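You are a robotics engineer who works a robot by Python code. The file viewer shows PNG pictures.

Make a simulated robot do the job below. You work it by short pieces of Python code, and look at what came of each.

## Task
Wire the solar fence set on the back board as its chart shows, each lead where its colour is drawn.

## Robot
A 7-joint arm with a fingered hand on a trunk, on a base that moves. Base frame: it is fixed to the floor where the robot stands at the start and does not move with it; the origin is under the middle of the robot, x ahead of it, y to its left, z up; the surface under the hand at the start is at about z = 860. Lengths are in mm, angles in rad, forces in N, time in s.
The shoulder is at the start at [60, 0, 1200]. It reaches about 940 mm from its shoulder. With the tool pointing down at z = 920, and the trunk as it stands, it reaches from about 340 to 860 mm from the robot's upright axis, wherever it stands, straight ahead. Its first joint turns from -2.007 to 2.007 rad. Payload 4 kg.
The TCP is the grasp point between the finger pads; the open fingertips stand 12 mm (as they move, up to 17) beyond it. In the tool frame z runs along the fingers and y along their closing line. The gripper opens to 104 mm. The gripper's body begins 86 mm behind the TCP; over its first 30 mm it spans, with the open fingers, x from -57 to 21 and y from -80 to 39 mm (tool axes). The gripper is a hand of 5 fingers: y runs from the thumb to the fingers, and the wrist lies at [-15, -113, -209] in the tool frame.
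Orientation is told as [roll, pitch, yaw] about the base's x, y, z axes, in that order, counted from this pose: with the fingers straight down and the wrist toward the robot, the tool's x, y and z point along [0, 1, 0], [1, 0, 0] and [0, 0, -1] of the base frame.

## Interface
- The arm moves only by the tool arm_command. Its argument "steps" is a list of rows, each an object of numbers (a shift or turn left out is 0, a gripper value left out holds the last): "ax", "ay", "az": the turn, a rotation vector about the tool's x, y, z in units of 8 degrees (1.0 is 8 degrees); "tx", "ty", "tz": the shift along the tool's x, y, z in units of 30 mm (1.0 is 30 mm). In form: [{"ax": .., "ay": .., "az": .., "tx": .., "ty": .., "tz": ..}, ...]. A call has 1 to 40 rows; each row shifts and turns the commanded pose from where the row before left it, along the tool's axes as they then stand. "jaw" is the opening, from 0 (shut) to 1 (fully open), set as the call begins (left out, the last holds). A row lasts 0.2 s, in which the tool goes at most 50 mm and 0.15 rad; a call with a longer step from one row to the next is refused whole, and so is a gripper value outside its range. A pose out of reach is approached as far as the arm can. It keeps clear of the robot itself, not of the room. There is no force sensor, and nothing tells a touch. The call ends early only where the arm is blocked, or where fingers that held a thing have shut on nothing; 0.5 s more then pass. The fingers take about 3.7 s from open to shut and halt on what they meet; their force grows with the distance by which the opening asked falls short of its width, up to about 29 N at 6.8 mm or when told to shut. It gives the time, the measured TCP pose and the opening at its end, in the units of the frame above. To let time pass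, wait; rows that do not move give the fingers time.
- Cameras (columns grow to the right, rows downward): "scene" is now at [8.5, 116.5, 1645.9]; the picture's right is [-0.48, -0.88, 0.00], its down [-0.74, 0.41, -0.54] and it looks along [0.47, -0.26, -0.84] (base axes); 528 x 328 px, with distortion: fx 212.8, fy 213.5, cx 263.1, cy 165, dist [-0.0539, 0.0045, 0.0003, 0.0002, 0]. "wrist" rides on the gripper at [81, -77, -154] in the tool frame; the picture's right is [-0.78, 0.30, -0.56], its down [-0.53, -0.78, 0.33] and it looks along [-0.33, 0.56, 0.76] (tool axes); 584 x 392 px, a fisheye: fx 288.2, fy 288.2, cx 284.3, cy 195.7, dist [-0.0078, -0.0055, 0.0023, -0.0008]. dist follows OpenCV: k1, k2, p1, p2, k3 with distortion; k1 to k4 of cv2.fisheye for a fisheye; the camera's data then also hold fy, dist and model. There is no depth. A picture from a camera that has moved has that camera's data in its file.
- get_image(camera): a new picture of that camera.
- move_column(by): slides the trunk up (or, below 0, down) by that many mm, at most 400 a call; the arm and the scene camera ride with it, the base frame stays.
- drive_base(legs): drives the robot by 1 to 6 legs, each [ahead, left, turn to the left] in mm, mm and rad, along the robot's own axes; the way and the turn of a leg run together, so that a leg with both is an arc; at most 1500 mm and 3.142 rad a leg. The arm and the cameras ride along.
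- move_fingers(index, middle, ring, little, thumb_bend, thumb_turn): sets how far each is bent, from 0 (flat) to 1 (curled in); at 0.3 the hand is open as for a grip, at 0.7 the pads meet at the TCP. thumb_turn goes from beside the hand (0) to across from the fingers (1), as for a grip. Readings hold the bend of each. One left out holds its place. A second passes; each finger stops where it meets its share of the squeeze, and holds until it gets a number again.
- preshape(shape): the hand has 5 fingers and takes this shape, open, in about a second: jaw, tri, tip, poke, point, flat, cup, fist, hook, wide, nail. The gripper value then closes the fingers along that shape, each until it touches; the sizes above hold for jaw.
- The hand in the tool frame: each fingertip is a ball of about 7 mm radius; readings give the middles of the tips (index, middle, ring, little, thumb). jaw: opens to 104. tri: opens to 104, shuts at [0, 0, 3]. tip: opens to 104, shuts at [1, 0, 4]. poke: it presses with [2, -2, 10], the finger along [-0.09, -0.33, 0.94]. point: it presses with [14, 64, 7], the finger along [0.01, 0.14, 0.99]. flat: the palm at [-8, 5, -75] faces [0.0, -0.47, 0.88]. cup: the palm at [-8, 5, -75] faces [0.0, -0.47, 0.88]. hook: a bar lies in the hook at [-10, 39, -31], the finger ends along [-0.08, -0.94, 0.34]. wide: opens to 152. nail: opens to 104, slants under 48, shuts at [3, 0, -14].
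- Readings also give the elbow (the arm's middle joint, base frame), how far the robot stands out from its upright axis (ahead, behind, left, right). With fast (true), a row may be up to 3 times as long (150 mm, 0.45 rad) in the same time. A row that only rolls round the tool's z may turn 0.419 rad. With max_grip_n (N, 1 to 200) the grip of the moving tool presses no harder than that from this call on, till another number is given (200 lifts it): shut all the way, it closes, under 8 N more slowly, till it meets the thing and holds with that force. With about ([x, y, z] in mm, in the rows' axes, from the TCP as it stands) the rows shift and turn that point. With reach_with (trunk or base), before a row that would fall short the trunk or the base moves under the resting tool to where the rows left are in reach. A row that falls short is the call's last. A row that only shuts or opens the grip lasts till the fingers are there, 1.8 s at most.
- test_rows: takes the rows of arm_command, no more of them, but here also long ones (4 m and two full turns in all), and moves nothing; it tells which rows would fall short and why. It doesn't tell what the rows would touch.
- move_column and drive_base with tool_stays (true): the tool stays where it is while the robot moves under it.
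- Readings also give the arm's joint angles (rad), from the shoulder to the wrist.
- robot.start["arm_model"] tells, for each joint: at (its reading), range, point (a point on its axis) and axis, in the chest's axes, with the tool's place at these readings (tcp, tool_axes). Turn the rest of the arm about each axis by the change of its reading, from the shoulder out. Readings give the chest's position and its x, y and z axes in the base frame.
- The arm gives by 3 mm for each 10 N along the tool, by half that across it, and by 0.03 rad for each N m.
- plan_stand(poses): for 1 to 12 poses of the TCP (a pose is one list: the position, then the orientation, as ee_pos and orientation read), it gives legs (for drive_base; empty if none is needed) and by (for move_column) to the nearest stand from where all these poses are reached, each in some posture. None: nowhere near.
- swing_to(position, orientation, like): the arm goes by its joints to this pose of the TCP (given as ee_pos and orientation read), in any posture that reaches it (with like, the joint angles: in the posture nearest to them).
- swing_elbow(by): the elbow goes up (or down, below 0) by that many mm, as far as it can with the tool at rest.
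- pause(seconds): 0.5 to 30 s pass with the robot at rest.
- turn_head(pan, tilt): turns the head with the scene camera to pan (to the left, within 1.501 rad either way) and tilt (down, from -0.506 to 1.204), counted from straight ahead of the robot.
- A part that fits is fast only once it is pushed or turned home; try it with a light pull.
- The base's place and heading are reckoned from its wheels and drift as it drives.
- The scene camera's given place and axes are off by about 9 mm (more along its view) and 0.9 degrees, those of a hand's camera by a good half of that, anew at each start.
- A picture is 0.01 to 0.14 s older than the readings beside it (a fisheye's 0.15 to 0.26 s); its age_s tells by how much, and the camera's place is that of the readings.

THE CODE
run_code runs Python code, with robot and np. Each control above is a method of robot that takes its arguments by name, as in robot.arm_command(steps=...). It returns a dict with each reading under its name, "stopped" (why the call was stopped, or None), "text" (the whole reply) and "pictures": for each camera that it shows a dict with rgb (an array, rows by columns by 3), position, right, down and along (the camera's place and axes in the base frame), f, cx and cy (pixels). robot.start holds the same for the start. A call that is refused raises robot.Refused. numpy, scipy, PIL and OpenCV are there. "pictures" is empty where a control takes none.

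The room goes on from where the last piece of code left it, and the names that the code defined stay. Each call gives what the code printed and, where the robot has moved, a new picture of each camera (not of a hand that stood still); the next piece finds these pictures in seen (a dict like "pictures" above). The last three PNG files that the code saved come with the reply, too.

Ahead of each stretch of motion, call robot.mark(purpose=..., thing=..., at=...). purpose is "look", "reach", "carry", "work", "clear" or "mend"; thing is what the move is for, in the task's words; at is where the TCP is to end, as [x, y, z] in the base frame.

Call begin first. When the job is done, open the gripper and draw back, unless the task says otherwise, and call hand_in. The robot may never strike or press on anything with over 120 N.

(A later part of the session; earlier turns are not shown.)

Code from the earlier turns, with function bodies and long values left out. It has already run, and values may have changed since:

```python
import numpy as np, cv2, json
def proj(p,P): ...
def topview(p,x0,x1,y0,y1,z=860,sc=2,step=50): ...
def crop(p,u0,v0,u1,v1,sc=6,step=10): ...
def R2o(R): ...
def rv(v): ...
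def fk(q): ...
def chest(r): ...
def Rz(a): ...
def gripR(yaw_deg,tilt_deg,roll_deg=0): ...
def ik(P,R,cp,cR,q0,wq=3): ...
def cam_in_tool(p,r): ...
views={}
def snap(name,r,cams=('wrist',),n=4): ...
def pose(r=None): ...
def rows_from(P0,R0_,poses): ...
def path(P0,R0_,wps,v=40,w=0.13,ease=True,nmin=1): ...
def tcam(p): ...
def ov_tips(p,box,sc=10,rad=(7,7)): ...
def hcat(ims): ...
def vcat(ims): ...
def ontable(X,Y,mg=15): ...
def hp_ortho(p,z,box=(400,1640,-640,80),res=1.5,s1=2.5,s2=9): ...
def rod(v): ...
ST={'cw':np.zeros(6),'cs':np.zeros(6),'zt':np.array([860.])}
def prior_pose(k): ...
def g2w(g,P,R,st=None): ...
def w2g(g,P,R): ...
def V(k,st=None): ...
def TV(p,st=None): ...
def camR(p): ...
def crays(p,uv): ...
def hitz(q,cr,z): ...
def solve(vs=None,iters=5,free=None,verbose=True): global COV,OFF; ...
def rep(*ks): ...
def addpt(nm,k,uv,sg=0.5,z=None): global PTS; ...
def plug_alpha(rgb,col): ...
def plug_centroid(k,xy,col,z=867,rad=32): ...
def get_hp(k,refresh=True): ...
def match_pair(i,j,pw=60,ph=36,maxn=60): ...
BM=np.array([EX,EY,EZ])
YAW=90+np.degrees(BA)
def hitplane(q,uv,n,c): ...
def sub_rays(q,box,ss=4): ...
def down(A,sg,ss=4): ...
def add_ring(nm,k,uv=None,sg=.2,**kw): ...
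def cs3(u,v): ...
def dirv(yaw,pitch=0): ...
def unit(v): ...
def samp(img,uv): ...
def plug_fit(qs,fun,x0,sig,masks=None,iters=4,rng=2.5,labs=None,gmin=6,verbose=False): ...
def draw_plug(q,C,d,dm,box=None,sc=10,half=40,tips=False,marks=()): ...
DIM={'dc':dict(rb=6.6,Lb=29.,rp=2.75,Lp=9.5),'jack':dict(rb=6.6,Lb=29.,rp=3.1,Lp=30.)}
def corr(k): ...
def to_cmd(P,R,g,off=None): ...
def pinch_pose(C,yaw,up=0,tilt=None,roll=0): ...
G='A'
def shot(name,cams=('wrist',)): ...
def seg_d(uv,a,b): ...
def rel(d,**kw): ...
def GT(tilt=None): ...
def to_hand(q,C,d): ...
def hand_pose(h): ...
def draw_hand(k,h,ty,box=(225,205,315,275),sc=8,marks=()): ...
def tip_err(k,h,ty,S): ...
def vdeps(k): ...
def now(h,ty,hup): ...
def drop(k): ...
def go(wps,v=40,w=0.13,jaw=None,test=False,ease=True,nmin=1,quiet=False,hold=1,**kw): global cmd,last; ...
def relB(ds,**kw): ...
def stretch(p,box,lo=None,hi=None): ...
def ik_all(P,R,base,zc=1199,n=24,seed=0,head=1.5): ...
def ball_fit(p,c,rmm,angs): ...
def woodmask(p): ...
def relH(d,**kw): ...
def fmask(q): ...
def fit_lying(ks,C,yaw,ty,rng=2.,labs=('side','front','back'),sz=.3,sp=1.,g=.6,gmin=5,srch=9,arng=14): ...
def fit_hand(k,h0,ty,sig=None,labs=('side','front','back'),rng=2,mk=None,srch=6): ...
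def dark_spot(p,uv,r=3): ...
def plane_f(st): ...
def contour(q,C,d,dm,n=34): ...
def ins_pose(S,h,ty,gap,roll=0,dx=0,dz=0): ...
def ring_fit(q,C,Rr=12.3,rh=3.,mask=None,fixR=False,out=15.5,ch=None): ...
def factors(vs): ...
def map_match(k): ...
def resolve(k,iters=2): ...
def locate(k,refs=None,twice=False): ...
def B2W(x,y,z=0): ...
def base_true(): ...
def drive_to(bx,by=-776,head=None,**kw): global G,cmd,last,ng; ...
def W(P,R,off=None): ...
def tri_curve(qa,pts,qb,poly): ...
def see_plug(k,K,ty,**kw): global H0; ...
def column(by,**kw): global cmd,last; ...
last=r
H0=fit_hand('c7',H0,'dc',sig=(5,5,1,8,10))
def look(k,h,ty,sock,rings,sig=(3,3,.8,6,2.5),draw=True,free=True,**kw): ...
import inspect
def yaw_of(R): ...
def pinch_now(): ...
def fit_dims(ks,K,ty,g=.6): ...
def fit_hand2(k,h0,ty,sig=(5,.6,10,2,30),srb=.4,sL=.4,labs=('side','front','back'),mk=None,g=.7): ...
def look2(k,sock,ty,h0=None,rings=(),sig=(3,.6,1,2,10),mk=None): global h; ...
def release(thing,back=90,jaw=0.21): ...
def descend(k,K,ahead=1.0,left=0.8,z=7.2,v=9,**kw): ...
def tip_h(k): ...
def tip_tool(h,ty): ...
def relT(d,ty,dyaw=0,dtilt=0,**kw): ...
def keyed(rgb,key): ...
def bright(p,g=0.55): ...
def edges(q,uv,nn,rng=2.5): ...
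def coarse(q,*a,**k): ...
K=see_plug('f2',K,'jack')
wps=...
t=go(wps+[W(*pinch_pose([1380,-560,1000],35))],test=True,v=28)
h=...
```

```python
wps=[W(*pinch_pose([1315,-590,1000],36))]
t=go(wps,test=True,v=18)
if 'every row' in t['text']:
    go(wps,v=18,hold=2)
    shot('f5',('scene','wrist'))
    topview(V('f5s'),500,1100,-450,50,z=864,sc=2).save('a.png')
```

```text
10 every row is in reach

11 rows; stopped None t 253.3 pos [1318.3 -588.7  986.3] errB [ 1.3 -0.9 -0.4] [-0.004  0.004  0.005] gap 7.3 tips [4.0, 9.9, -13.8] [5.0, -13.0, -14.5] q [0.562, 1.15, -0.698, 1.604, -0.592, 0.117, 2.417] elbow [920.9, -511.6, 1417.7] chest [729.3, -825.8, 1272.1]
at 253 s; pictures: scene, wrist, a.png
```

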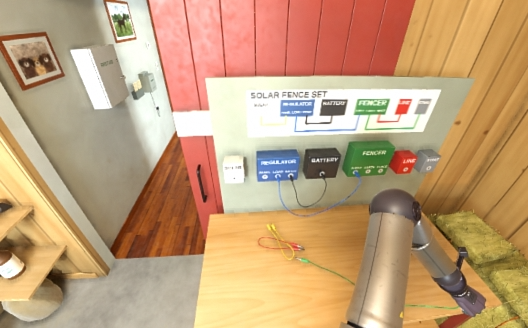

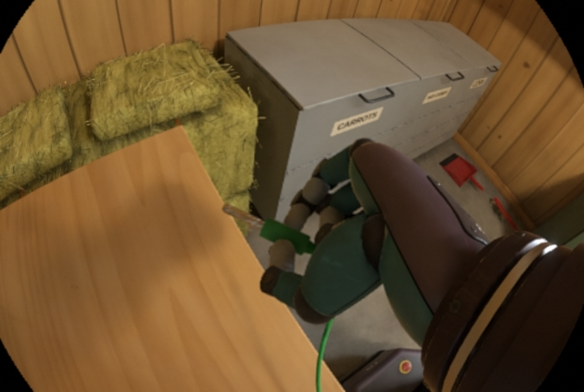

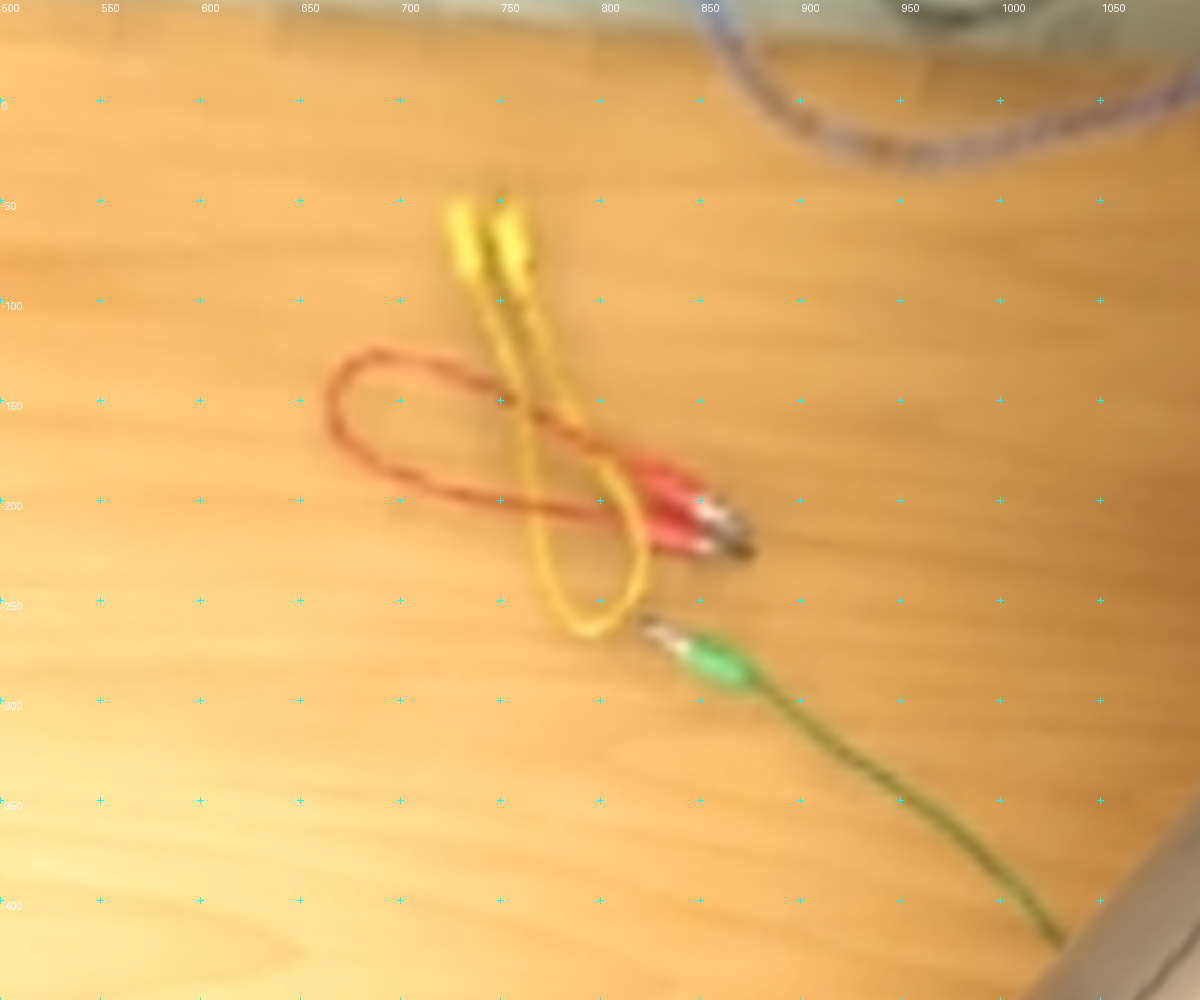

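```python
q=V('f5'); topview(q,900,2300,-1500,-300,z=0,sc=.7,step=100).save('a.png')
q=V('f4'); topview(q,900,2300,-1500,-300,z=0,sc=.7,step=100).save('b.png')
print(B2W(1300,-776),last['stands out'])
for s in ('stake','earth'):
    P,R=ins_pose(ST['p'+s],[-2,1,13,0,6],'jack',-38)
    for a in ik_all(P,R,B2W(1300,-779)[:2],1273,n=5,head=np.radians(YAW)): print(s,a)
```

```text
[1240.434 -868.044    0.   ] [405.0, 276.0, 276.0, 604.0]
stake (array([-0.14,  1.37, -1.25,  0.72,  0.74,  0.86,  1.37]), 0.69, array([1223., -470., 1344.]))
stake (array([-0.16,  1.49, -1.58,  0.72, -2.01, -0.96, -1.87]), 0.69, array([1215., -465., 1301.]))
stake (array([ 0.24,  1.13,  0.09,  0.72, -0.84,  0.88,  1.93]), 0.69, array([1341., -510., 1422.]))
earth (array([-0.59,  1.44, -1.39,  0.58,  0.64,  1.22,  1.87]), 0.55, array([1074., -510., 1320.]))
earth (array([-0.32,  1.21, -0.09,  0.58, -0.71,  1.24,  2.23]), 0.55, array([1164., -496., 1399.]))
at 253 s; pictures: a.png, b.png
```

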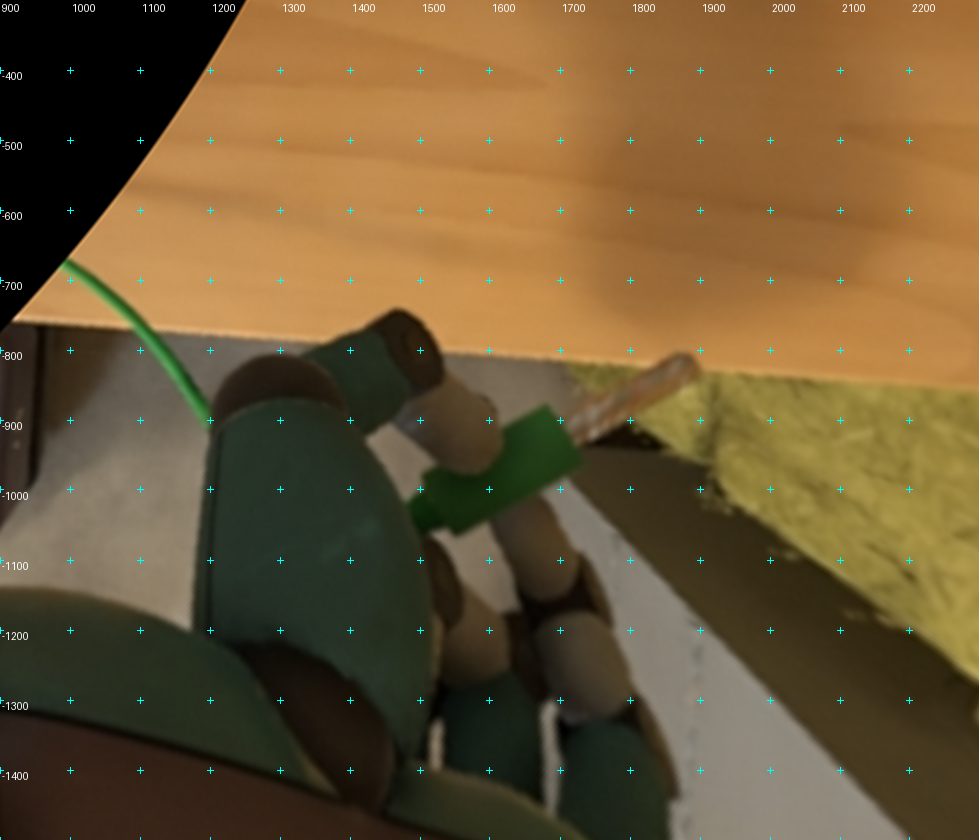

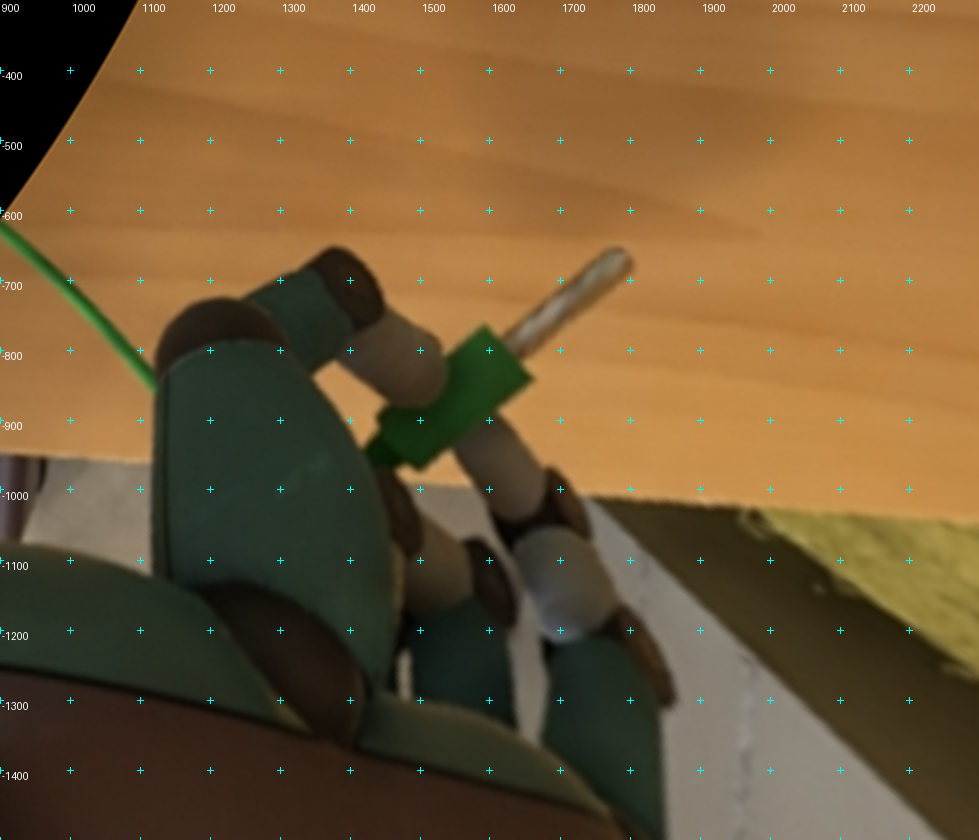

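```python
h=np.array([-1,1.2,12.8,0,8.]); S=ST['pstake']
robot.mark(purpose='carry',thing='green lead, first plug, to STAKE',at=[float(v) for v in W(*ins_pose(S,h,'jack',-29))[0]])
wps=[W(*pinch_pose([1370,-480,1090],52)),W(*pinch_pose([1410,-360,1140],68))]
t=go(wps,test=True,v=30)
if 'every row' in t['text']:
    go(wps,v=30,hold=2)
    shot('f6',('scene','wrist'))
    r=drive_to(1300,tool_stays=True); print(r['text'][:300], r['joint angles'],r['t'])
    shot('f7',('scene','wrist')); locate('f7',twice=True)
    crop(V('f6s'),420,160,528,270,sc=9).save('a.png')
```

```text
13 every row is in reach

14 rows; stopped None t 256.8 pos [1410.9 -356.5 1127. ] errB [ 1.1 -0.4  0.3] [-0.002  0.001 -0.001] gap 7.3 tips [2.8, 9.8, -13.6] [3.3, -13.0, -14.4] q [0.92, 1.086, 0.009, 0.862, -0.611, 0.531, 1.56] elbow [994.8, -598.5, 1436.7] chest [729.8, -825.7, 1272.2]
leg [  -2.122 -510.544    0.   ] None [1245.4, -868.5, 1.499] [1419.1, -357.0, 1128.6]
t: 267.5
ee_pos: [1419.1, -357.0, 1128.6]
orientation: [0.488, -0.003, -0.388]
finger_gap: 7.3
shape: nail
bend: [0.75, 1.0, 1.0, 1.0, 0.5, 1.0]
fingertips: [[2.8, 9.8, -13.6], [-8.0, -2.1, -59.4], [-24.8, -4.1, -64.8], [-37.3, -5.1, -69.5], [3.3, -13.0, -14.4]]
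joint angles: [-0.494, 0.578, -0.583, [-0.494, 0.578, -0.583, 1.958, -0.815, 0.656, 2.721] 267.5
f7 20 dv [-0.01 -0.   -0.67 -0.22  1.33  0.  ] g [-4.98 -0.47  2.58]
at 268 s; pictures: scene, wrist, a.png
```

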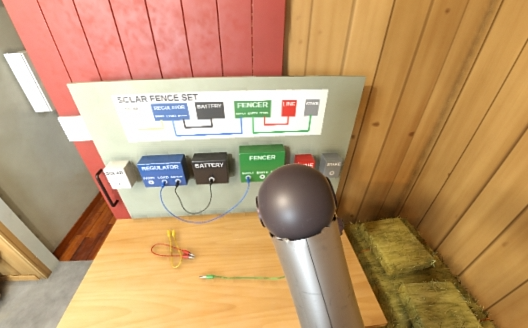

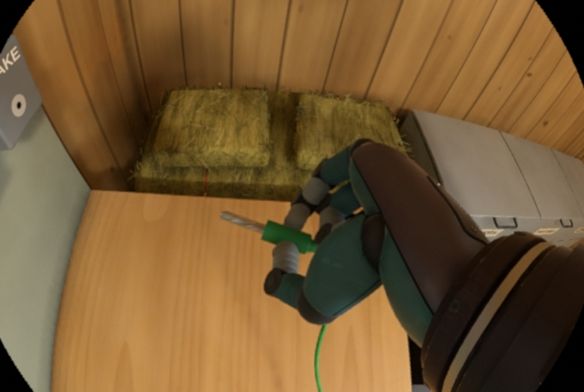

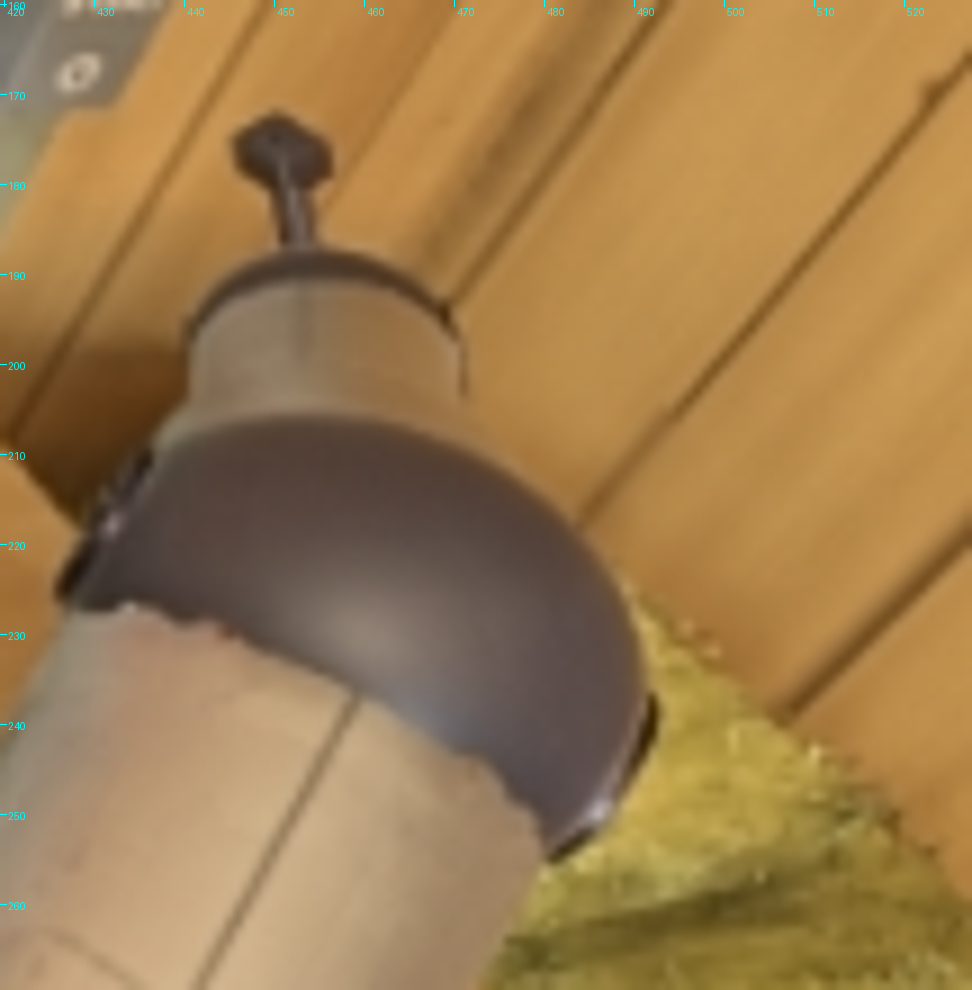

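```python
def keyed(rgb,key):
    f=rgb.astype(np.float32); R_,G_,B_=f[...,0],f[...,1],f[...,2]
    m=(G_/(R_+1)>.55)&(G_/(R_+1)<.85)&(B_/(G_+1)>.35)&(B_/(G_+1)<.75)&(R_>60)&(R_<250)
    gr=np.median(G_[m]/R_[m]); bg=np.median(B_[m]/G_[m])
    return np.stack([110+1.6*(G_-gr*R_),110+1.6*(B_-bg*G_),0.45*f.mean(2)],2).astype(np.float32)
def contour(q,C,d,dm,n=34):
    w=q['position']-C; wa=w@d; wr=w-wa*d; D=np.linalg.norm(wr); e1=wr/D; e2=np.cross(d,e1); Ps=[];Ts=[];Ns=[];L=[]
    h=dm['Lb']/2; jack=dm['Lp']>18
    def side(r,s0,s1,m,lab):
        ca=r/D; sa=np.sqrt(1-ca*ca); t=np.linspace(s0,s1,m)[:,None]
        for sg in(1,-1):
            nn=ca*e1+sg*sa*e2; Ps.append(C+t*d+r*nn); Ts.append(np.tile(d,(m,1))); Ns.append(np.tile(nn,(m,1))); L.extend([lab]*m)
    def arc(r,s_,sg,ys,lab):
        far=-1 if (wa-s_)*sg>0 else 1; th=np.arcsin(np.array(ys))[:,None]
        nn=far*np.cos(th)*e1+np.sin(th)*e2; Ps.append(C+s_*d+r*nn); Ts.append(-far*np.sin(th)*e1+np.cos(th)*e2); Ns.append(np.tile(sg*d,(len(ys),1))); L.extend([lab]*len(ys))
    side(dm['rb'],-h+1.2,h-1.2,n,'side')
    hide=dm['rb']*abs(wa-h)/D; e=dm['Lp']-(3 if jack else 1.2)
    side(dm['rp'],h+hide+1.2,h+e,24 if jack else 6,'pin' if e>hide+1.2 else 'none')
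    arc(dm['rb'],h,1,[-.82,-.74,-.66,-.58,.58,.66,.74,.82],'front'); arc(dm['rb'],-h,-1,[-.85,-.8,-.75,.75,.8,.85],'back')
    arc(2.2 if jack else dm['rp'],h+dm['Lp'],1,[-.5,-.25,0,.25,.5] if jack else [-.5,0,.5],'tip')
    P=np.vstack(Ps);T=np.vstack(Ts);N=np.vstack(Ns); m=len(P); U=proj(q,np.vstack([P,P+.1*T,P+.1*N]))
    uv=U[:m]; t=U[m:2*m]-uv; nn=np.stack([t[:,1],-t[:,0]],1); nn/=np.linalg.norm(nn,axis=1)[:,None]+1e-12
    nn*=np.sign(((U[2*m:]-uv)*nn).sum(1))[:,None]
    return uv,nn,np.array(L),(P-C)@d
def fit_jack(k,h0,sig=(5,.6,10,6,30),labs=('side','front','back','pin'),mk=None,sLp=.01,draw=None,show=True):
    q=bright(TV(views[k]),.7); D=DIM['jack']; m0=fmask(q); m=m0 if mk is None else (lambda uv,lab,sa:m0(uv)&mk(uv,lab,sa)); h0=np.array(h0,float)
    fun=lambda h:hand_pose(h[:5])+(dict(D,rb=h[5],Lb=h[6],rp=h[7],Lp=h[8]-(h[6]-D['Lb'])/2),)
    x0=np.r_[h0,D['rb'],D['Lb'],D['rp'],D['Lp']]; sg=list(sig)+[.4,.4,.3,sLp]
    x,sd,e=plug_fit([q],fun,x0,sg,masks=[m],labs=['side','front','back'],rng=3,iters=4)
    # restart from the body's slope, then add the pin
    x1=x0.copy(); x1[[0,2,3,4]]=x[[0,2,3,4]]
    x,sd,e=plug_fit([q],fun,x1,sg,masks=[m],labs=list(labs),rng=2.5,iters=5)
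    c,d=hand_pose(x[:5]); a=proj(q,c); b=proj(q,c+d*24); tp=x[:3]+dirv(x[3],x[4])*(D['Lb']/2+x[8])
    if show: print(k,x.round(2),'sd',sd[:5].round(2),round(e,2),'slope',np.degrees(np.arctan2(a[1]-b[1],a[0]-b[0])).round(1),'tip',tp.round(1))
    if draw is not None: draw.append(draw_plug(q,*fun(x),box=(205,190,325,265),sc=7))
    return x
ims=[]
fit_jack('f2',[-2.3,.8,13.2,.4,0],sig=(5,3,.1,6,.1),labs=('side','front','back','pin','tip'),sLp=3,draw=ims)
for k in ('f2','f3','f4','f5','f6','f7'): fit_jack(k,[-1.5,1.3,12.8,1,5],labs=('side','front','back','pin','tip'),sLp=3,draw=ims if k!='f2' else None)
vcat([hcat(ims[i:i+2]) for i in (0,2,4)]).save('a.png')
```

```text
f2 [-2.33  0.88 13.2  -0.77 -0.    7.   29.53  2.27 29.34] sd [0.18 0.09 0.1  0.2  0.1 ] 0.34 slope 19.6 tip [41.9  0.3 13.2]
f2 [-2.62  1.18 13.71 -2.55 -3.45  6.97 29.56  2.28 30.22] sd [0.22 0.59 1.22 1.98 3.95] 0.33 slope 19.7 tip [42.3 -0.8 11. ]
Traceback (most recent call last):
  File "code139", line 39, in <module>
    for k in ('f2','f3','f4','f5','f6','f7'): fit_jack(k,[-1.5,1.3,12.8,1,5],labs=('side','front','back','pin','tip'),sLp=3,draw=ims if k!='f2' else None)
                                              ~~~~~~~~^^^^^^^^^^^^^^^^^^^^^^^^^^^^^^^^^^^^^^^^^^^^^^^^^^^^^^^^^^^^^^^^^^^^^^^^^^^^^^^^^^^^^^^^^^^^^^^^^^^^
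  File "code139", line 32, in fit_jack
    x,sd,e=plug_fit([q],fun,x1,sg,masks=[m],labs=list(labs),rng=2.5,iters=5)
           ~~~~~~~~^^^^^^^^^^^^^^^^^^^^^^^^^^^^^^^^^^^^^^^^^^^^^^^^^^^^^^^^^
  File "code21", line 44, in plug_fit
    so=least_squares(f,x,loss='soft_l1',x_scale=1.); x=so.x
  File "code21", line 43, in f
    def f(x): return np.concatenate([((contour(q,*fun(x))[0]-o[0])*o[1]).sum(1)*o[2]/.4 for q,o in zip(qs,obs)]+[(x-x0)/sig])
                                       ~~~~~~~~~~~~~~~~~~~~~^~~~~
ValueError: operands could not be broadcast together with shapes (97,2) (135,2)
at 268 s; pictures: none, as the robot has not moved
```

```python
src=inspect.getsource(contour).replace("jack=dm['Lp']>18","jack=dm.get('jack',False)")
import linecache
linecache.cache['contour_src']=(len(src),None,src.splitlines(True),'contour_src'); exec(compile(src,'contour_src','exec'),globals())
DIM['jack']['jack']=True
ims=[crop(bright(V(k),.8),208,198,322,262,sc=7) for k in ('f2','f3','f4','f5','f6','f7')]
vcat([hcat(ims[i:i+2]) for i in (0,2,4)]).save('a.png')
```

```text
at 268 s; pictures: a.png
```

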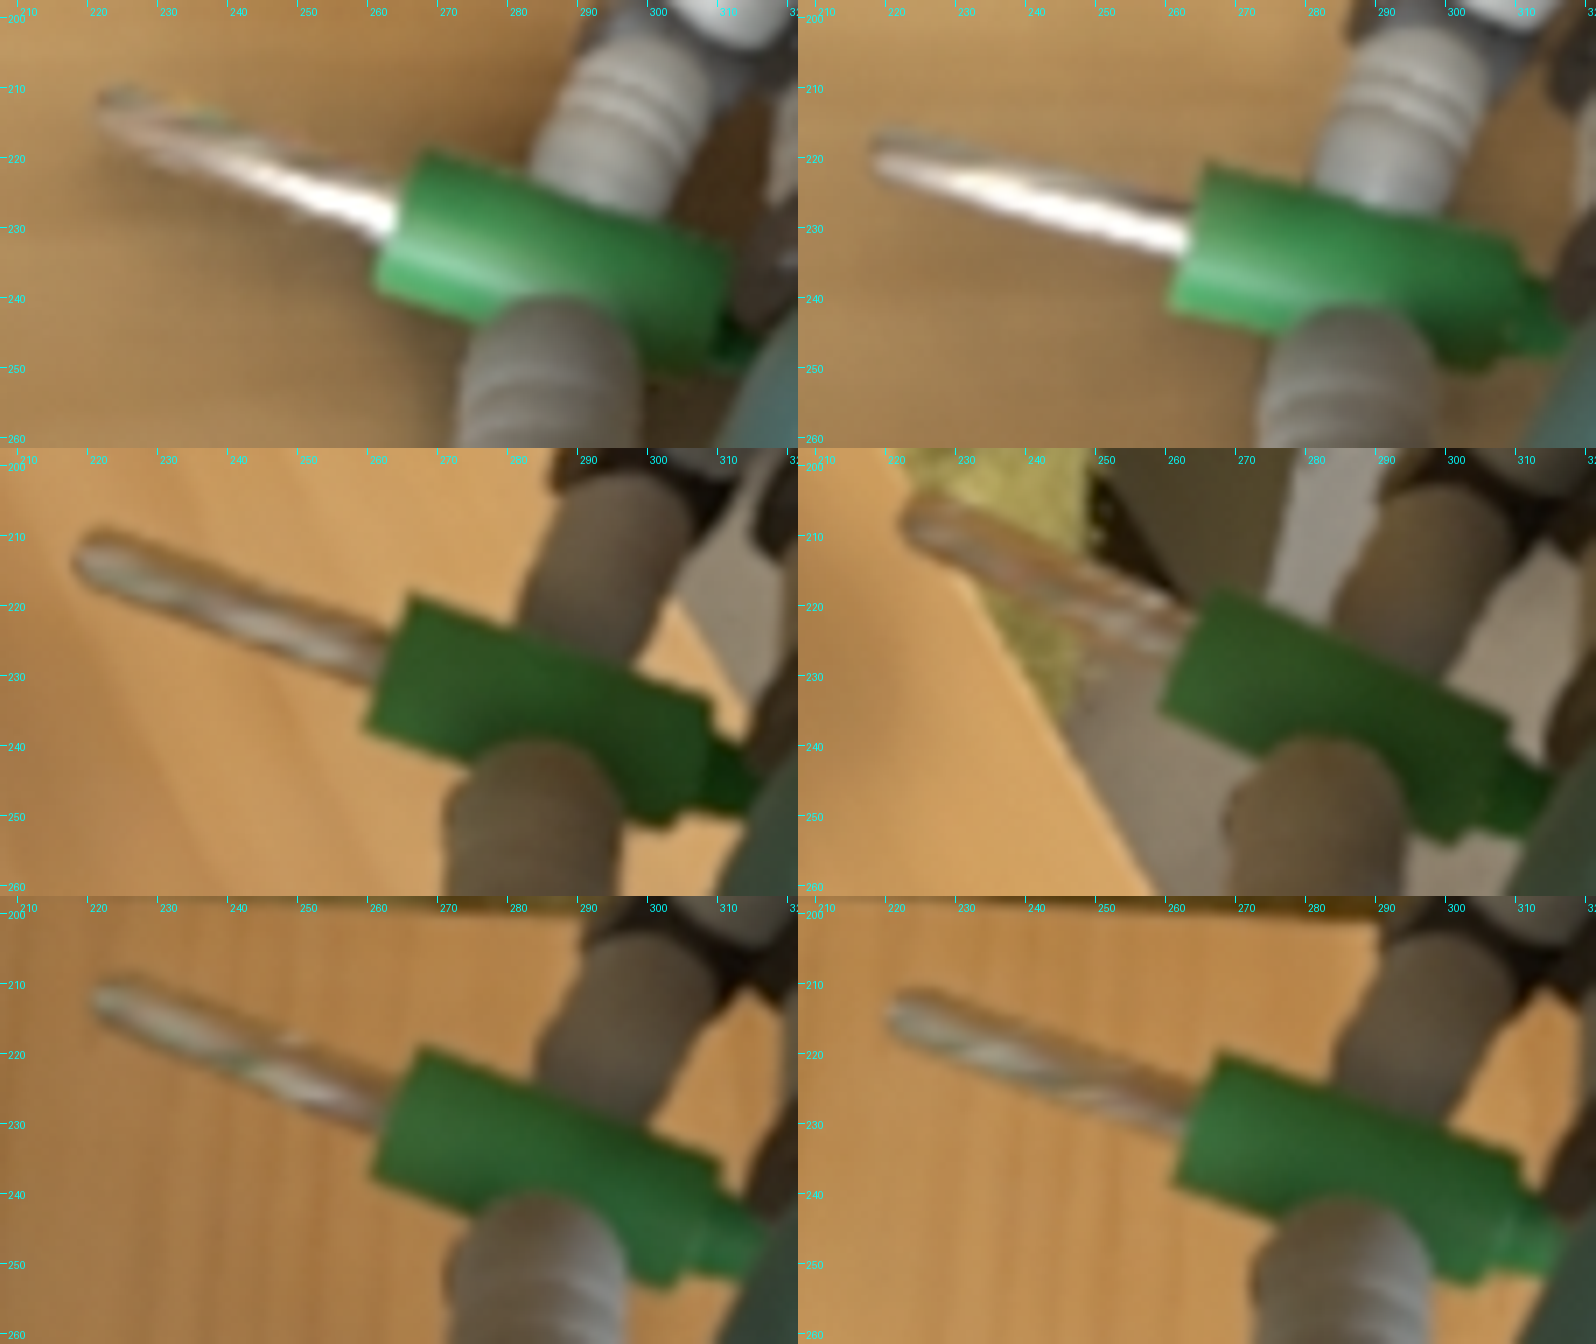

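```python
src=src.replace("""    arc(2.2 if jack else dm['rp'],h+dm['Lp'],1,[-.5,-.25,0,.25,.5] if jack else [-.5,0,.5],'tip')
""","""    if jack:
        c0=C+d*(h+dm['Lp']-dm['rp']); v=unit(c0-q['position']); f1=unit(d-v*(v@d)); f2=np.cross(v,f1); th=np.radians(np.arange(-60,61,15))[:,None]
        nn=np.cos(th)*f1+np.sin(th)*f2; Ps.append(c0+dm['rp']*nn); Ts.append(-np.sin(th)*f1+np.cos(th)*f2); Ns.append(nn); L.extend(['tip']*len(th))
    else: arc(dm['rp'],h+dm['Lp'],1,[-.5,0,.5],'tip')
""")
linecache.cache['contour_src']=(len(src),None,src.splitlines(True),'contour_src'); exec(compile(src,'contour_src','exec'),globals())
KEY=None; DIM['jack'].update(rb=6.65,Lb=29.2,rp=2.8,Lp=30.2)
ims=[]; AL=('side','front','back','pin','tip')
fit_jack('f2',[-2.3,.8,13.2,.4,0],sig=(5,3,.1,6,.1),labs=('side','front','back','tip'),sLp=3,draw=ims)
for k,y in (('f3',5),('f4',2),('f5',-4),('f6',0),('f7',1)): fit_jack(k,[-1.5,1.3,12.8,y,6],labs=AL,sLp=3,draw=ims)
for k,y in (('f3',5),('f4',2),('f5',-4),('f6',0),('f7',1)): fit_jack(k,[-1.5,1.3,12.8,y,6],labs=AL)
vcat([hcat(ims[i:i+2]) for i in (0,2,4)]).save('a.png')
```

```text
f2 [-2.16  1.07 13.2  -0.72 -0.    6.99 29.11  2.6  30.8 ] sd [0.19 0.12 0.1  0.45 0.1 ] 0.44 slope 19.5 tip [43.2  0.5 13.2]
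f3 [-2.2   1.22 12.4  15.95 18.83  6.74 29.11  1.28 29.86] sd [0.18 0.57 1.2  2.27 4.16] 0.41 slope 13.1 tip [38.3 12.8 26.8]
f4 [-0.96  1.28 13.35  2.74  6.65  6.65 29.13  3.07 30.49] sd [0.15 0.56 1.16 1.65 3.31] 0.19 slope 19.4 tip [43.8  3.4 18.6]
f5 [-1.08  1.49 13.55 -6.03  2.73  6.63 29.4   3.18 30.47] sd [0.28 0.57 1.19 2.18 4.52] 0.3 slope 25.5 tip [43.7 -3.2 15.7]
f6 [-1.88  1.39 12.75 -3.27  1.45  6.69 29.31  2.6  30.68] sd [0.31 0.54 1.12 2.37 4.86] 0.39 slope 22.5 tip [43.3 -1.2 13.9]
f7 [-2.    1.32 12.62  2.18  6.18  6.65 29.21  2.94 29.88] sd [0.14 0.56 1.16 1.59 3.23] 0.3 slope 19.6 tip [42.2  3.  17.4]
f3 [-2.26  1.23 12.43 16.92 20.57  6.73 29.24  1.27 30.2 ] sd [0.13 0.57 1.21 0.94 1.66] 0.41 slope 13.0 tip [37.9 13.4 28.2]
f4 [-1.    1.59 13.99  3.27  7.7   6.62 28.93  3.05 30.2 ] sd [0.15 0.43 0.88 1.77 3.53] 0.2 slope 19.4 tip [43.3  4.1 20. ]
f5 [-1.02  1.51 13.63 -5.59  3.64  6.62 29.4   3.16 30.2 ] sd [0.12 0.56 1.14 0.64 1.32] 0.32 slope 25.5 tip [43.5 -2.8 16.5]
f6 [-1.77  1.44 12.84 -2.49  3.07  6.69 29.3   2.58 30.2 ] sd [0.13 0.52 1.08 0.73 1.5 ] 0.4 slope 22.5 tip [42.9 -0.5 15.2]
f7 [-2.02  1.34 12.68  1.01  3.82  6.65 29.24  2.95 30.2 ] sd [0.12 0.48 0.99 0.68 1.4 ] 0.3 slope 19.7 tip [42.7  2.1 15.7]
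at 268 s; pictures: a.png
```

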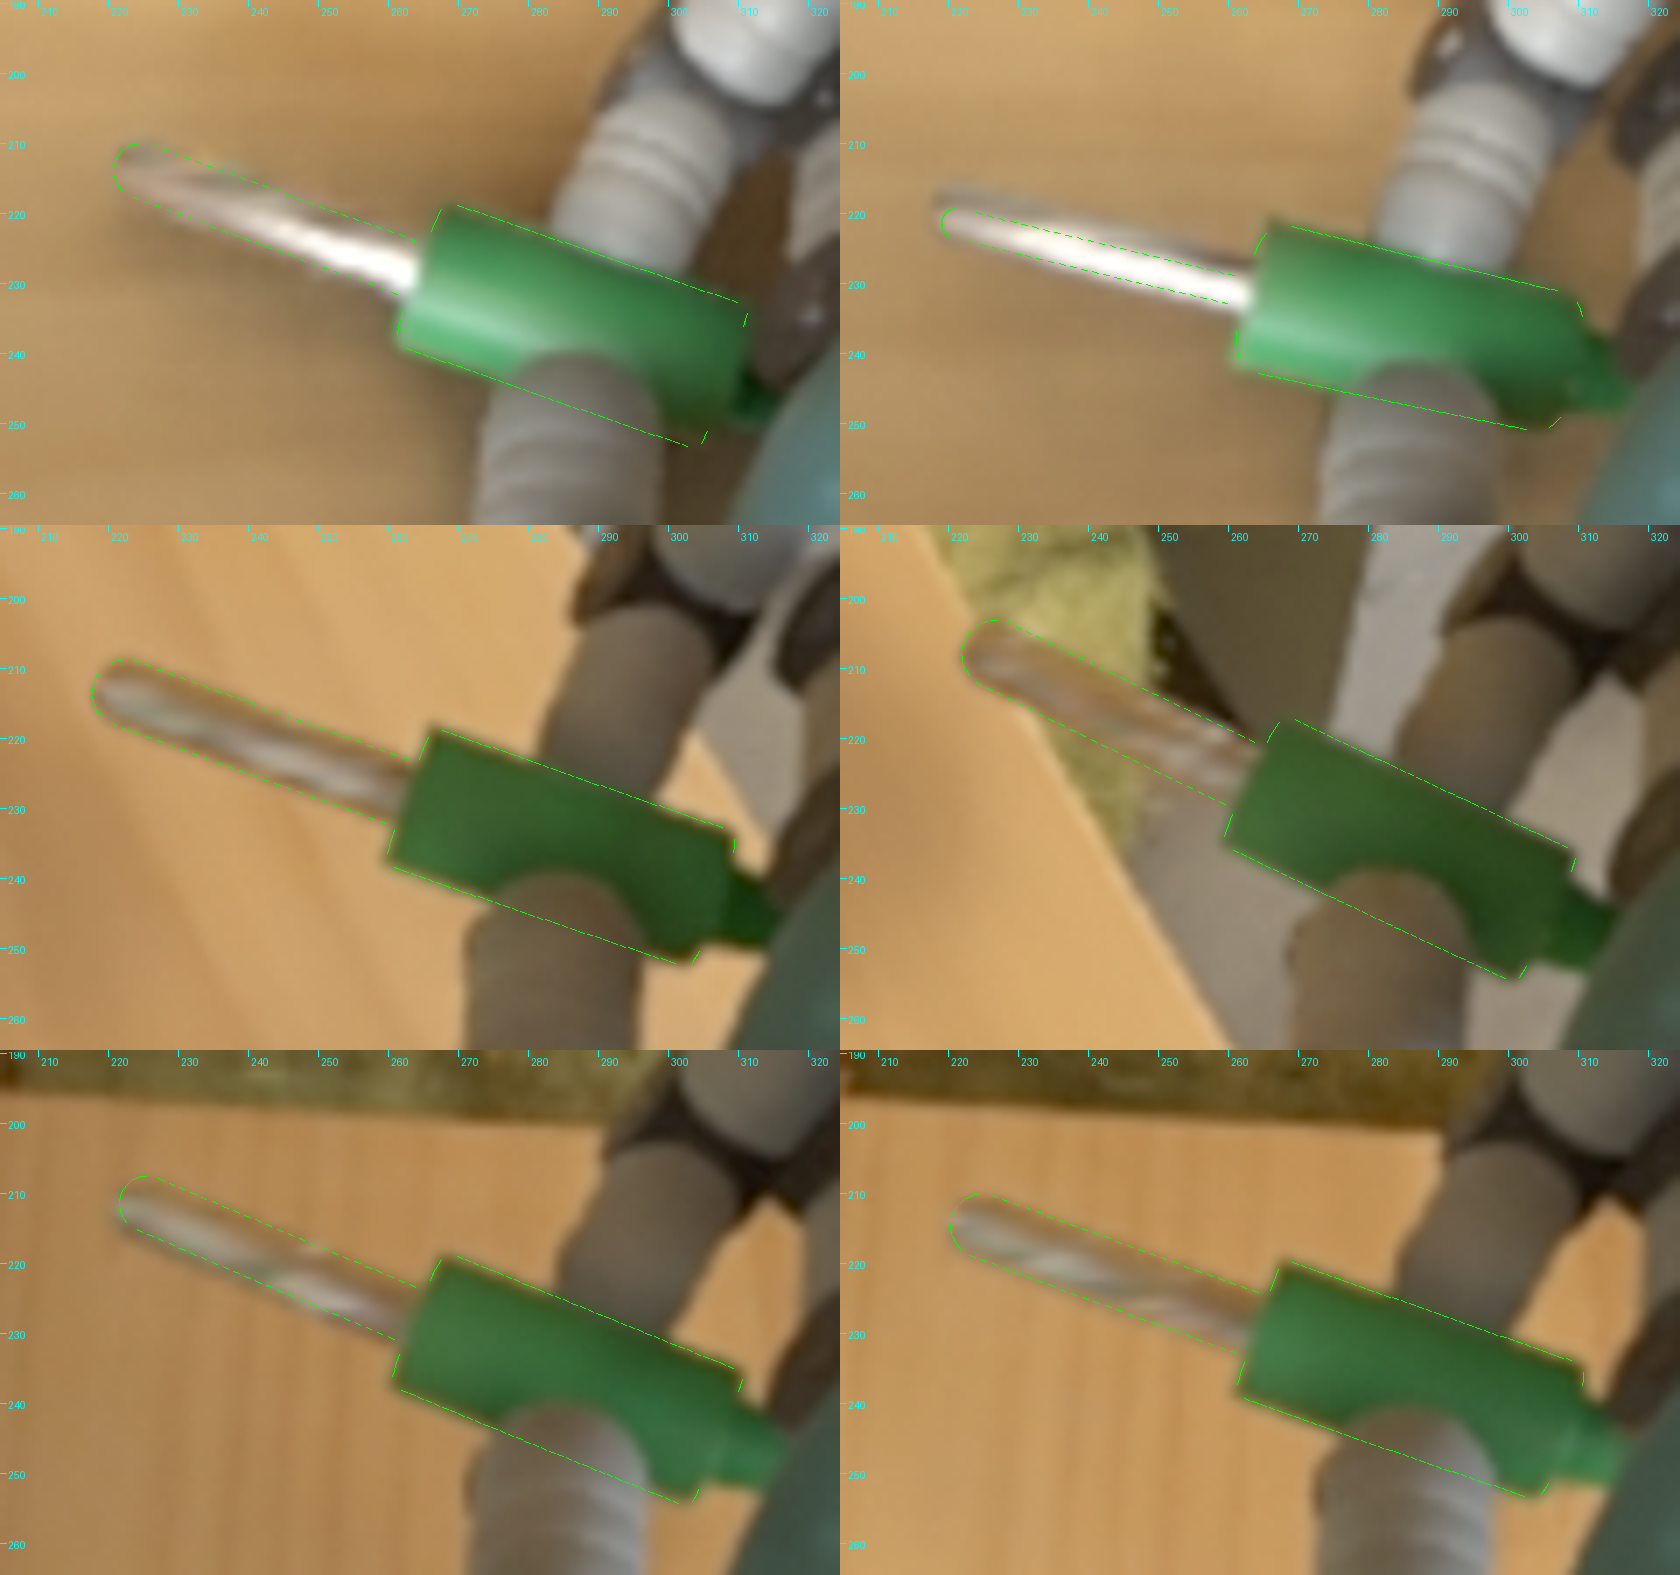

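```python
DIM['jack'].update(rp=3.1,Lp=30.3)
s2=inspect.getsource(fit_jack).replace("[.4,.4,.3,sLp]","[.4,.3,.01,sLp]"); linecache.cache['fj']=(len(s2),None,s2.splitlines(True),'fj'); exec(compile(s2,'fj','exec'),globals())
def lookj(k,sock,h0,rings=(),pin=True,sig=(5,.6,10,6,30),take=True):
    global h
    if take: shot(k)
    n=map_match(k); resolve(k)
    hb=fit_jack(k,h0,sig=sig,labs=('side','front','back'))[:5]; h=hb
    if pin: h=fit_jack(k,h0,sig=sig,labs=AL,sLp=.2)[:5]
    t=TV(views[k]); c,d=hand_pose(h); D=DIM['jack']; a=proj(t,c-d*10); b=proj(t,c+d*(D['Lb']/2)); e=proj(t,c+d*(D['Lb']/2+D['Lp'])); fm=fmask(t); ax=unit(b-a)
    mk=lambda uv:fm(uv)&~((seg_d(uv,b,e+ax*3)<D['rp']*1.55+1.5)&((uv-e)@ax<1.5))&~((seg_d(uv,a,b+ax*3)<11.5)&((uv-b)@ax<2.5))
    for nm in rings:
        try: add_ring(nm,k,mask=mk,fixR=(nm==sock),sg=.25,rh=3.9)
        except Exception as ex: print('ring',nm,'failed',ex)
    resolve(k,3); print(n,'dv',ST['v'+k].round(2),'g',ST['g'+G].round(2))
    S=ST['p'+sock]; err=tip_err(k,h,'jack',S); q=V(k); print('centre-socket',(BM@(q['P']+q['R']@c-S)).round(2),'off',(BM@corr(k)[0]).round(2),'chest tilt',last['chest axes'][2])
    draw_hand(k,h,'jack',box=(175,175,325,270),sc=9,marks=[q['R'].T@(S-q['P'])]).save('a.png'); return err
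add_ring('stake','f7',rh=3.9); resolve('f7',3); print(ST['g'+G])
h=np.array([-2,1.35,12.7,1.2,4.5]); NOSE=1.5
wps=[W(*pinch_pose([1490,-250,1155],80,tilt=26.5)),W(*ins_pose(S,h,'jack',55)),W(*ins_pose(S,h,'jack',22,dz=-1))]
t=go(wps+[W(*ins_pose(S,h,'jack',-40))],v=28,test=True)
if 'every row' in t['text']:
    go(wps,v=28,hold=3)
    err=lookj('f8','stake',h,rings=['stake'])
```

```text
stake f7 [ 18.46 104.85] R 12.2 rms 3.9 B [1546.486   30.444 1159.925]
[-5.63  -0.227  2.364]
14 every row is in reach

14 rows; stopped None t 271.1 pos [1551.7 -146.6 1143.1] errB [ 3.6  0.7 -2. ] [ 0.001  0.001 -0.001] gap 7.2 tips [4.0, 9.8, -13.1] [2.6, -12.6, -15.6] q [0.105, 0.934, -0.237, 1.105, -0.611, 0.688, 1.937] elbow [1299.9, -528.0, 1481.2] chest [1245.9, -863.9, 1271.1]
f8 [ -2.86   1.64  12.41  -4.92 -14.68   6.89  29.37   3.1   30.3 ] sd [0.15 0.6  1.25 2.9  5.42] 0.25 slope 16.8 tip [40.4 -2.1  1. ]
f8 [-2.99  2.23 13.6  -1.23 -7.75  6.86 29.5   3.1  30.34] sd [0.11 0.75 1.57 0.87 1.74] 0.37 slope 16.6 tip [41.5  1.3  7.5]
stake f8 [190.27 201.44] R 12.3 rms 5.6 B [1546.814   30.429 1160.309]
6 dv [-0.53  0.25  0.23 -1.34 -0.56 -0.03] g [-5.89 -0.09  3.03]
f8 tip-socket (right,in,up) [  2.22 -22.82 -11.27] axis right/up deg [  2.3 -10.8]
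centre-socket [  0.38 -66.88  -2.83] off [ 2.04  0.62 -1.6 ] chest tilt [0.0, 0.0021, 1.0]
at 271 s; pictures: scene, wrist, a.png
```

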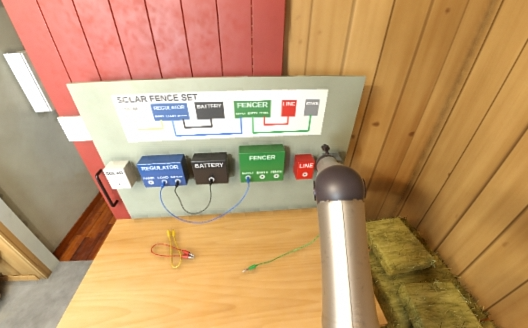

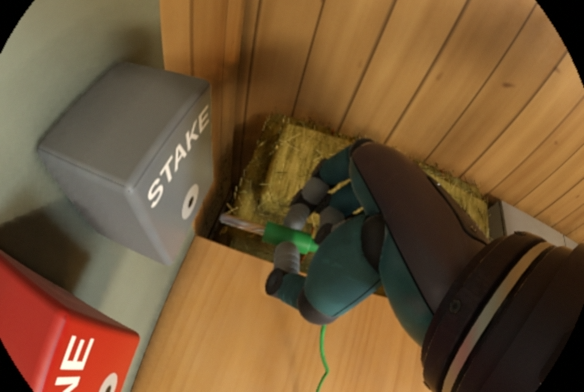

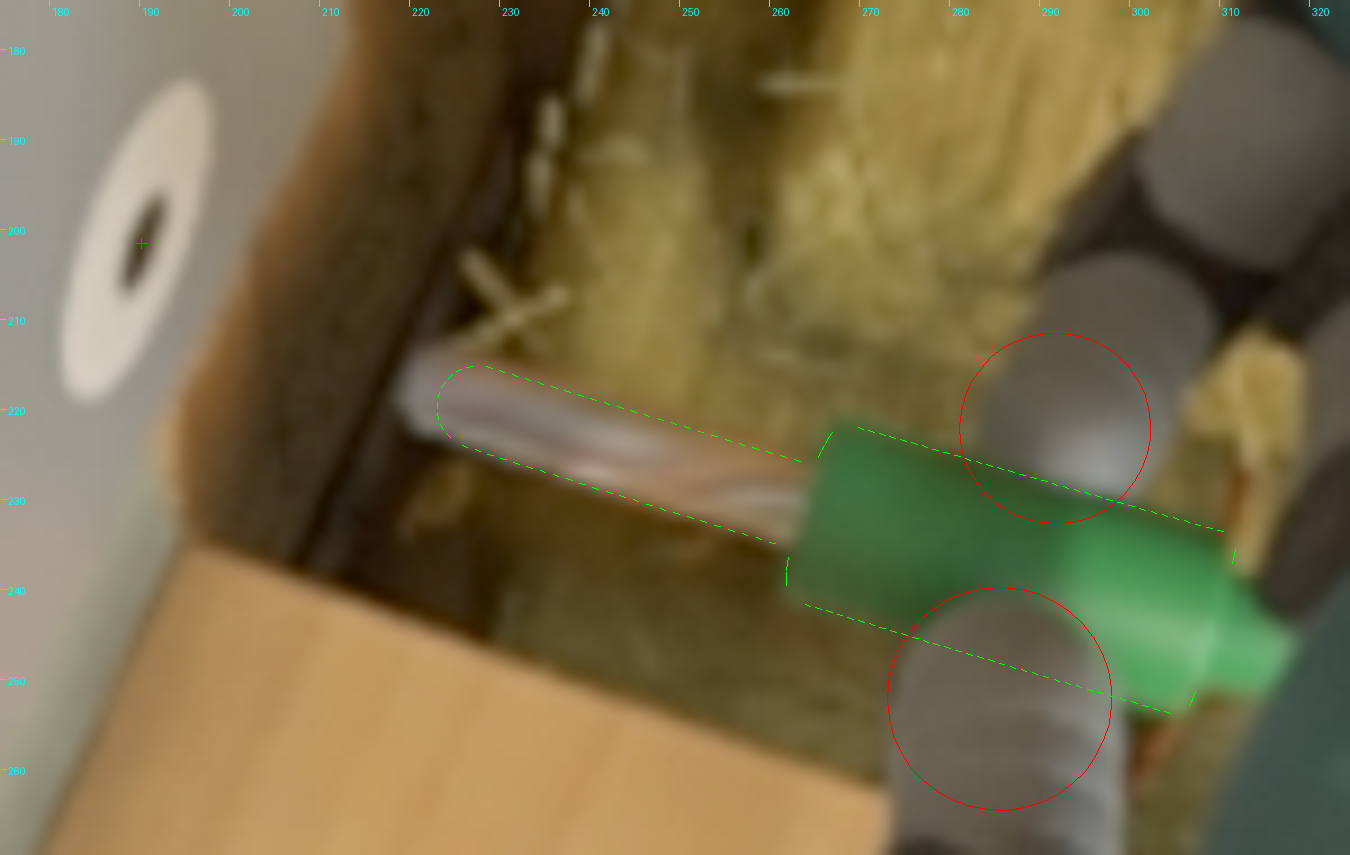

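```python
def key_img(rgb,col):
    f=rgb.astype(np.float32); R_,G_,B_=f[...,0],f[...,1],f[...,2]
    k={'green':(G_-R_)/(G_+R_+20),'red':(R_-G_)/(R_+G_+20),'yellow':(G_-B_)/(G_+B_+20)}[col]
    return np.repeat((128+200*k)[...,None],3,2).astype(np.float32)
COL='green'
def fit_jack(k,h0,sig=(5,.6,10,6,6),labs=('side','front','back','pin'),mk=None,sLp=.01,draw=None,show=True,usekey=None):
    q=bright(TV(views[k]),.7); D=DIM['jack']; m0=fmask(q); m=m0 if mk is None else (lambda uv,lab,sa:m0(uv)&mk(uv,lab,sa)); h0=np.array(h0,float)
    fun=lambda h:hand_pose(h[:5])+(dict(D,rb=h[5],Lb=h[6],rp=h[7],Lp=h[8]-(h[6]-D['Lb'])/2),)
    x0=np.r_[h0,D['rb'],D['Lb'],D['rp'],D['Lp']]; sg=list(sig)+[.4,.3,.01,sLp]; body=['side','front','back']
    qb=dict(q,key=key_img(views[k]['rgb'],COL)) if (USEKEY if usekey is None else usekey) else q
    s1=list(sg); s1[4]=.01
    x,sd,e=plug_fit([qb],fun,x0,s1,masks=[m],labs=body,rng=3,iters=4)
    x1=x0.copy(); x1[[0,2,3]]=x[[0,2,3]]
    x,sd,e=plug_fit([qb,q],fun,x1,sg,masks=[lambda uv,lab,sa:m(uv,lab,sa)&np.isin(lab,body),lambda uv,lab,sa:m(uv,lab,sa)&~np.isin(lab,body)],labs=list(labs),rng=2.,iters=5)
    c,d=hand_pose(x[:5]); a=proj(q,c); b=proj(q,c+d*24); tp=x[:3]+dirv(x[3],x[4])*(D['Lb']/2+x[8])
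    if show: print(k,x.round(2),'sd',sd[:5].round(2),round(e,2),'slope',np.degrees(np.arctan2(a[1]-b[1],a[0]-b[0])).round(1),'tip',tp.round(1))
    if draw is not None: draw.append(draw_plug(q,*fun(x),box=(205,190,325,265),sc=7))
    return x
USEKEY=True
for k in ('f2','f3','f4','f6','f7'): fit_jack(k,[-2,1.3,12.8,2,4],labs=AL,sLp=.2)
fit_jack('f8',[-2.5,1.35,12.7,4.5,5],labs=AL,sLp=.2,usekey=False)
err=lookj('f8','stake',[-2.5,1.35,12.7,4.5,5],sig=(5,.6,10,6,6),take=False)
```

```text
f2 [-2.24  0.71 12.99  2.89 -0.02  6.83 29.18  3.1  30.24] sd [0.16 0.65 1.33 1.07 1.97] 0.49 slope 16.3 tip [42.5  3.  13. ]
f3 [-1.55  0.75 11.27 10.9   3.2   6.51 29.16  3.1  30.34] sd [0.16 0.66 1.36 1.75 3.56] 0.61 slope 10.5 tip [42.5  9.2 13.8]
f4 [-0.93  1.25 13.23  2.77  6.77  5.96 27.96  3.1  30.43] sd [0.13 0.49 1.   1.51 3.04] 0.27 slope 19.4 tip [43.7  3.4 18.5]
f6 [-1.83  0.34 10.44 -2.12  2.49  6.11 28.98  3.1  30.31] sd [0.16 0.8  1.64 1.02 2.07] 0.43 slope 21.9 tip [43.  -1.3 12.4]
f7 [-2.12  0.91 11.61  1.46  4.81  6.01 28.94  3.1  30.39] sd [0.14 0.55 1.13 0.92 1.87] 0.25 slope 19.7 tip [42.7  2.1 15.4]
f8 [-2.5   2.13 13.27  4.91  5.54  6.89 29.64  3.1  30.41] sd [0.15 0.63 1.31 1.66 3.45] 0.36 slope 16.9 tip [42.1  6.  17.6]
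f8 [ -2.92   1.58  11.89  -6.39 -14.53   6.66  29.36   3.1   30.3 ] sd [0.19 0.58 1.22 3.5  6.51] 0.39 slope 18.2 tip [40.3 -3.3  0.6]
f8 [-2.77  2.35 13.81  5.47  6.85  6.44 29.77  3.1  30.41] sd [0.17 0.61 1.23 1.86 3.75] 0.38 slope 17.0 tip [41.7  6.6 19.2]
6 dv [-0.53  0.25  0.23 -1.34 -0.54 -0.04] g [-5.9  -0.09  3.02]
f8 tip-socket (right,in,up) [ -3.08 -21.97   0.33] axis right/up deg [-4.3  3.8]
centre-socket [  0.27 -66.65  -2.63] off [ 2.04  0.62 -1.61] chest tilt [0.0, 0.0021, 1.0]
at 271 s; pictures: a.png
```

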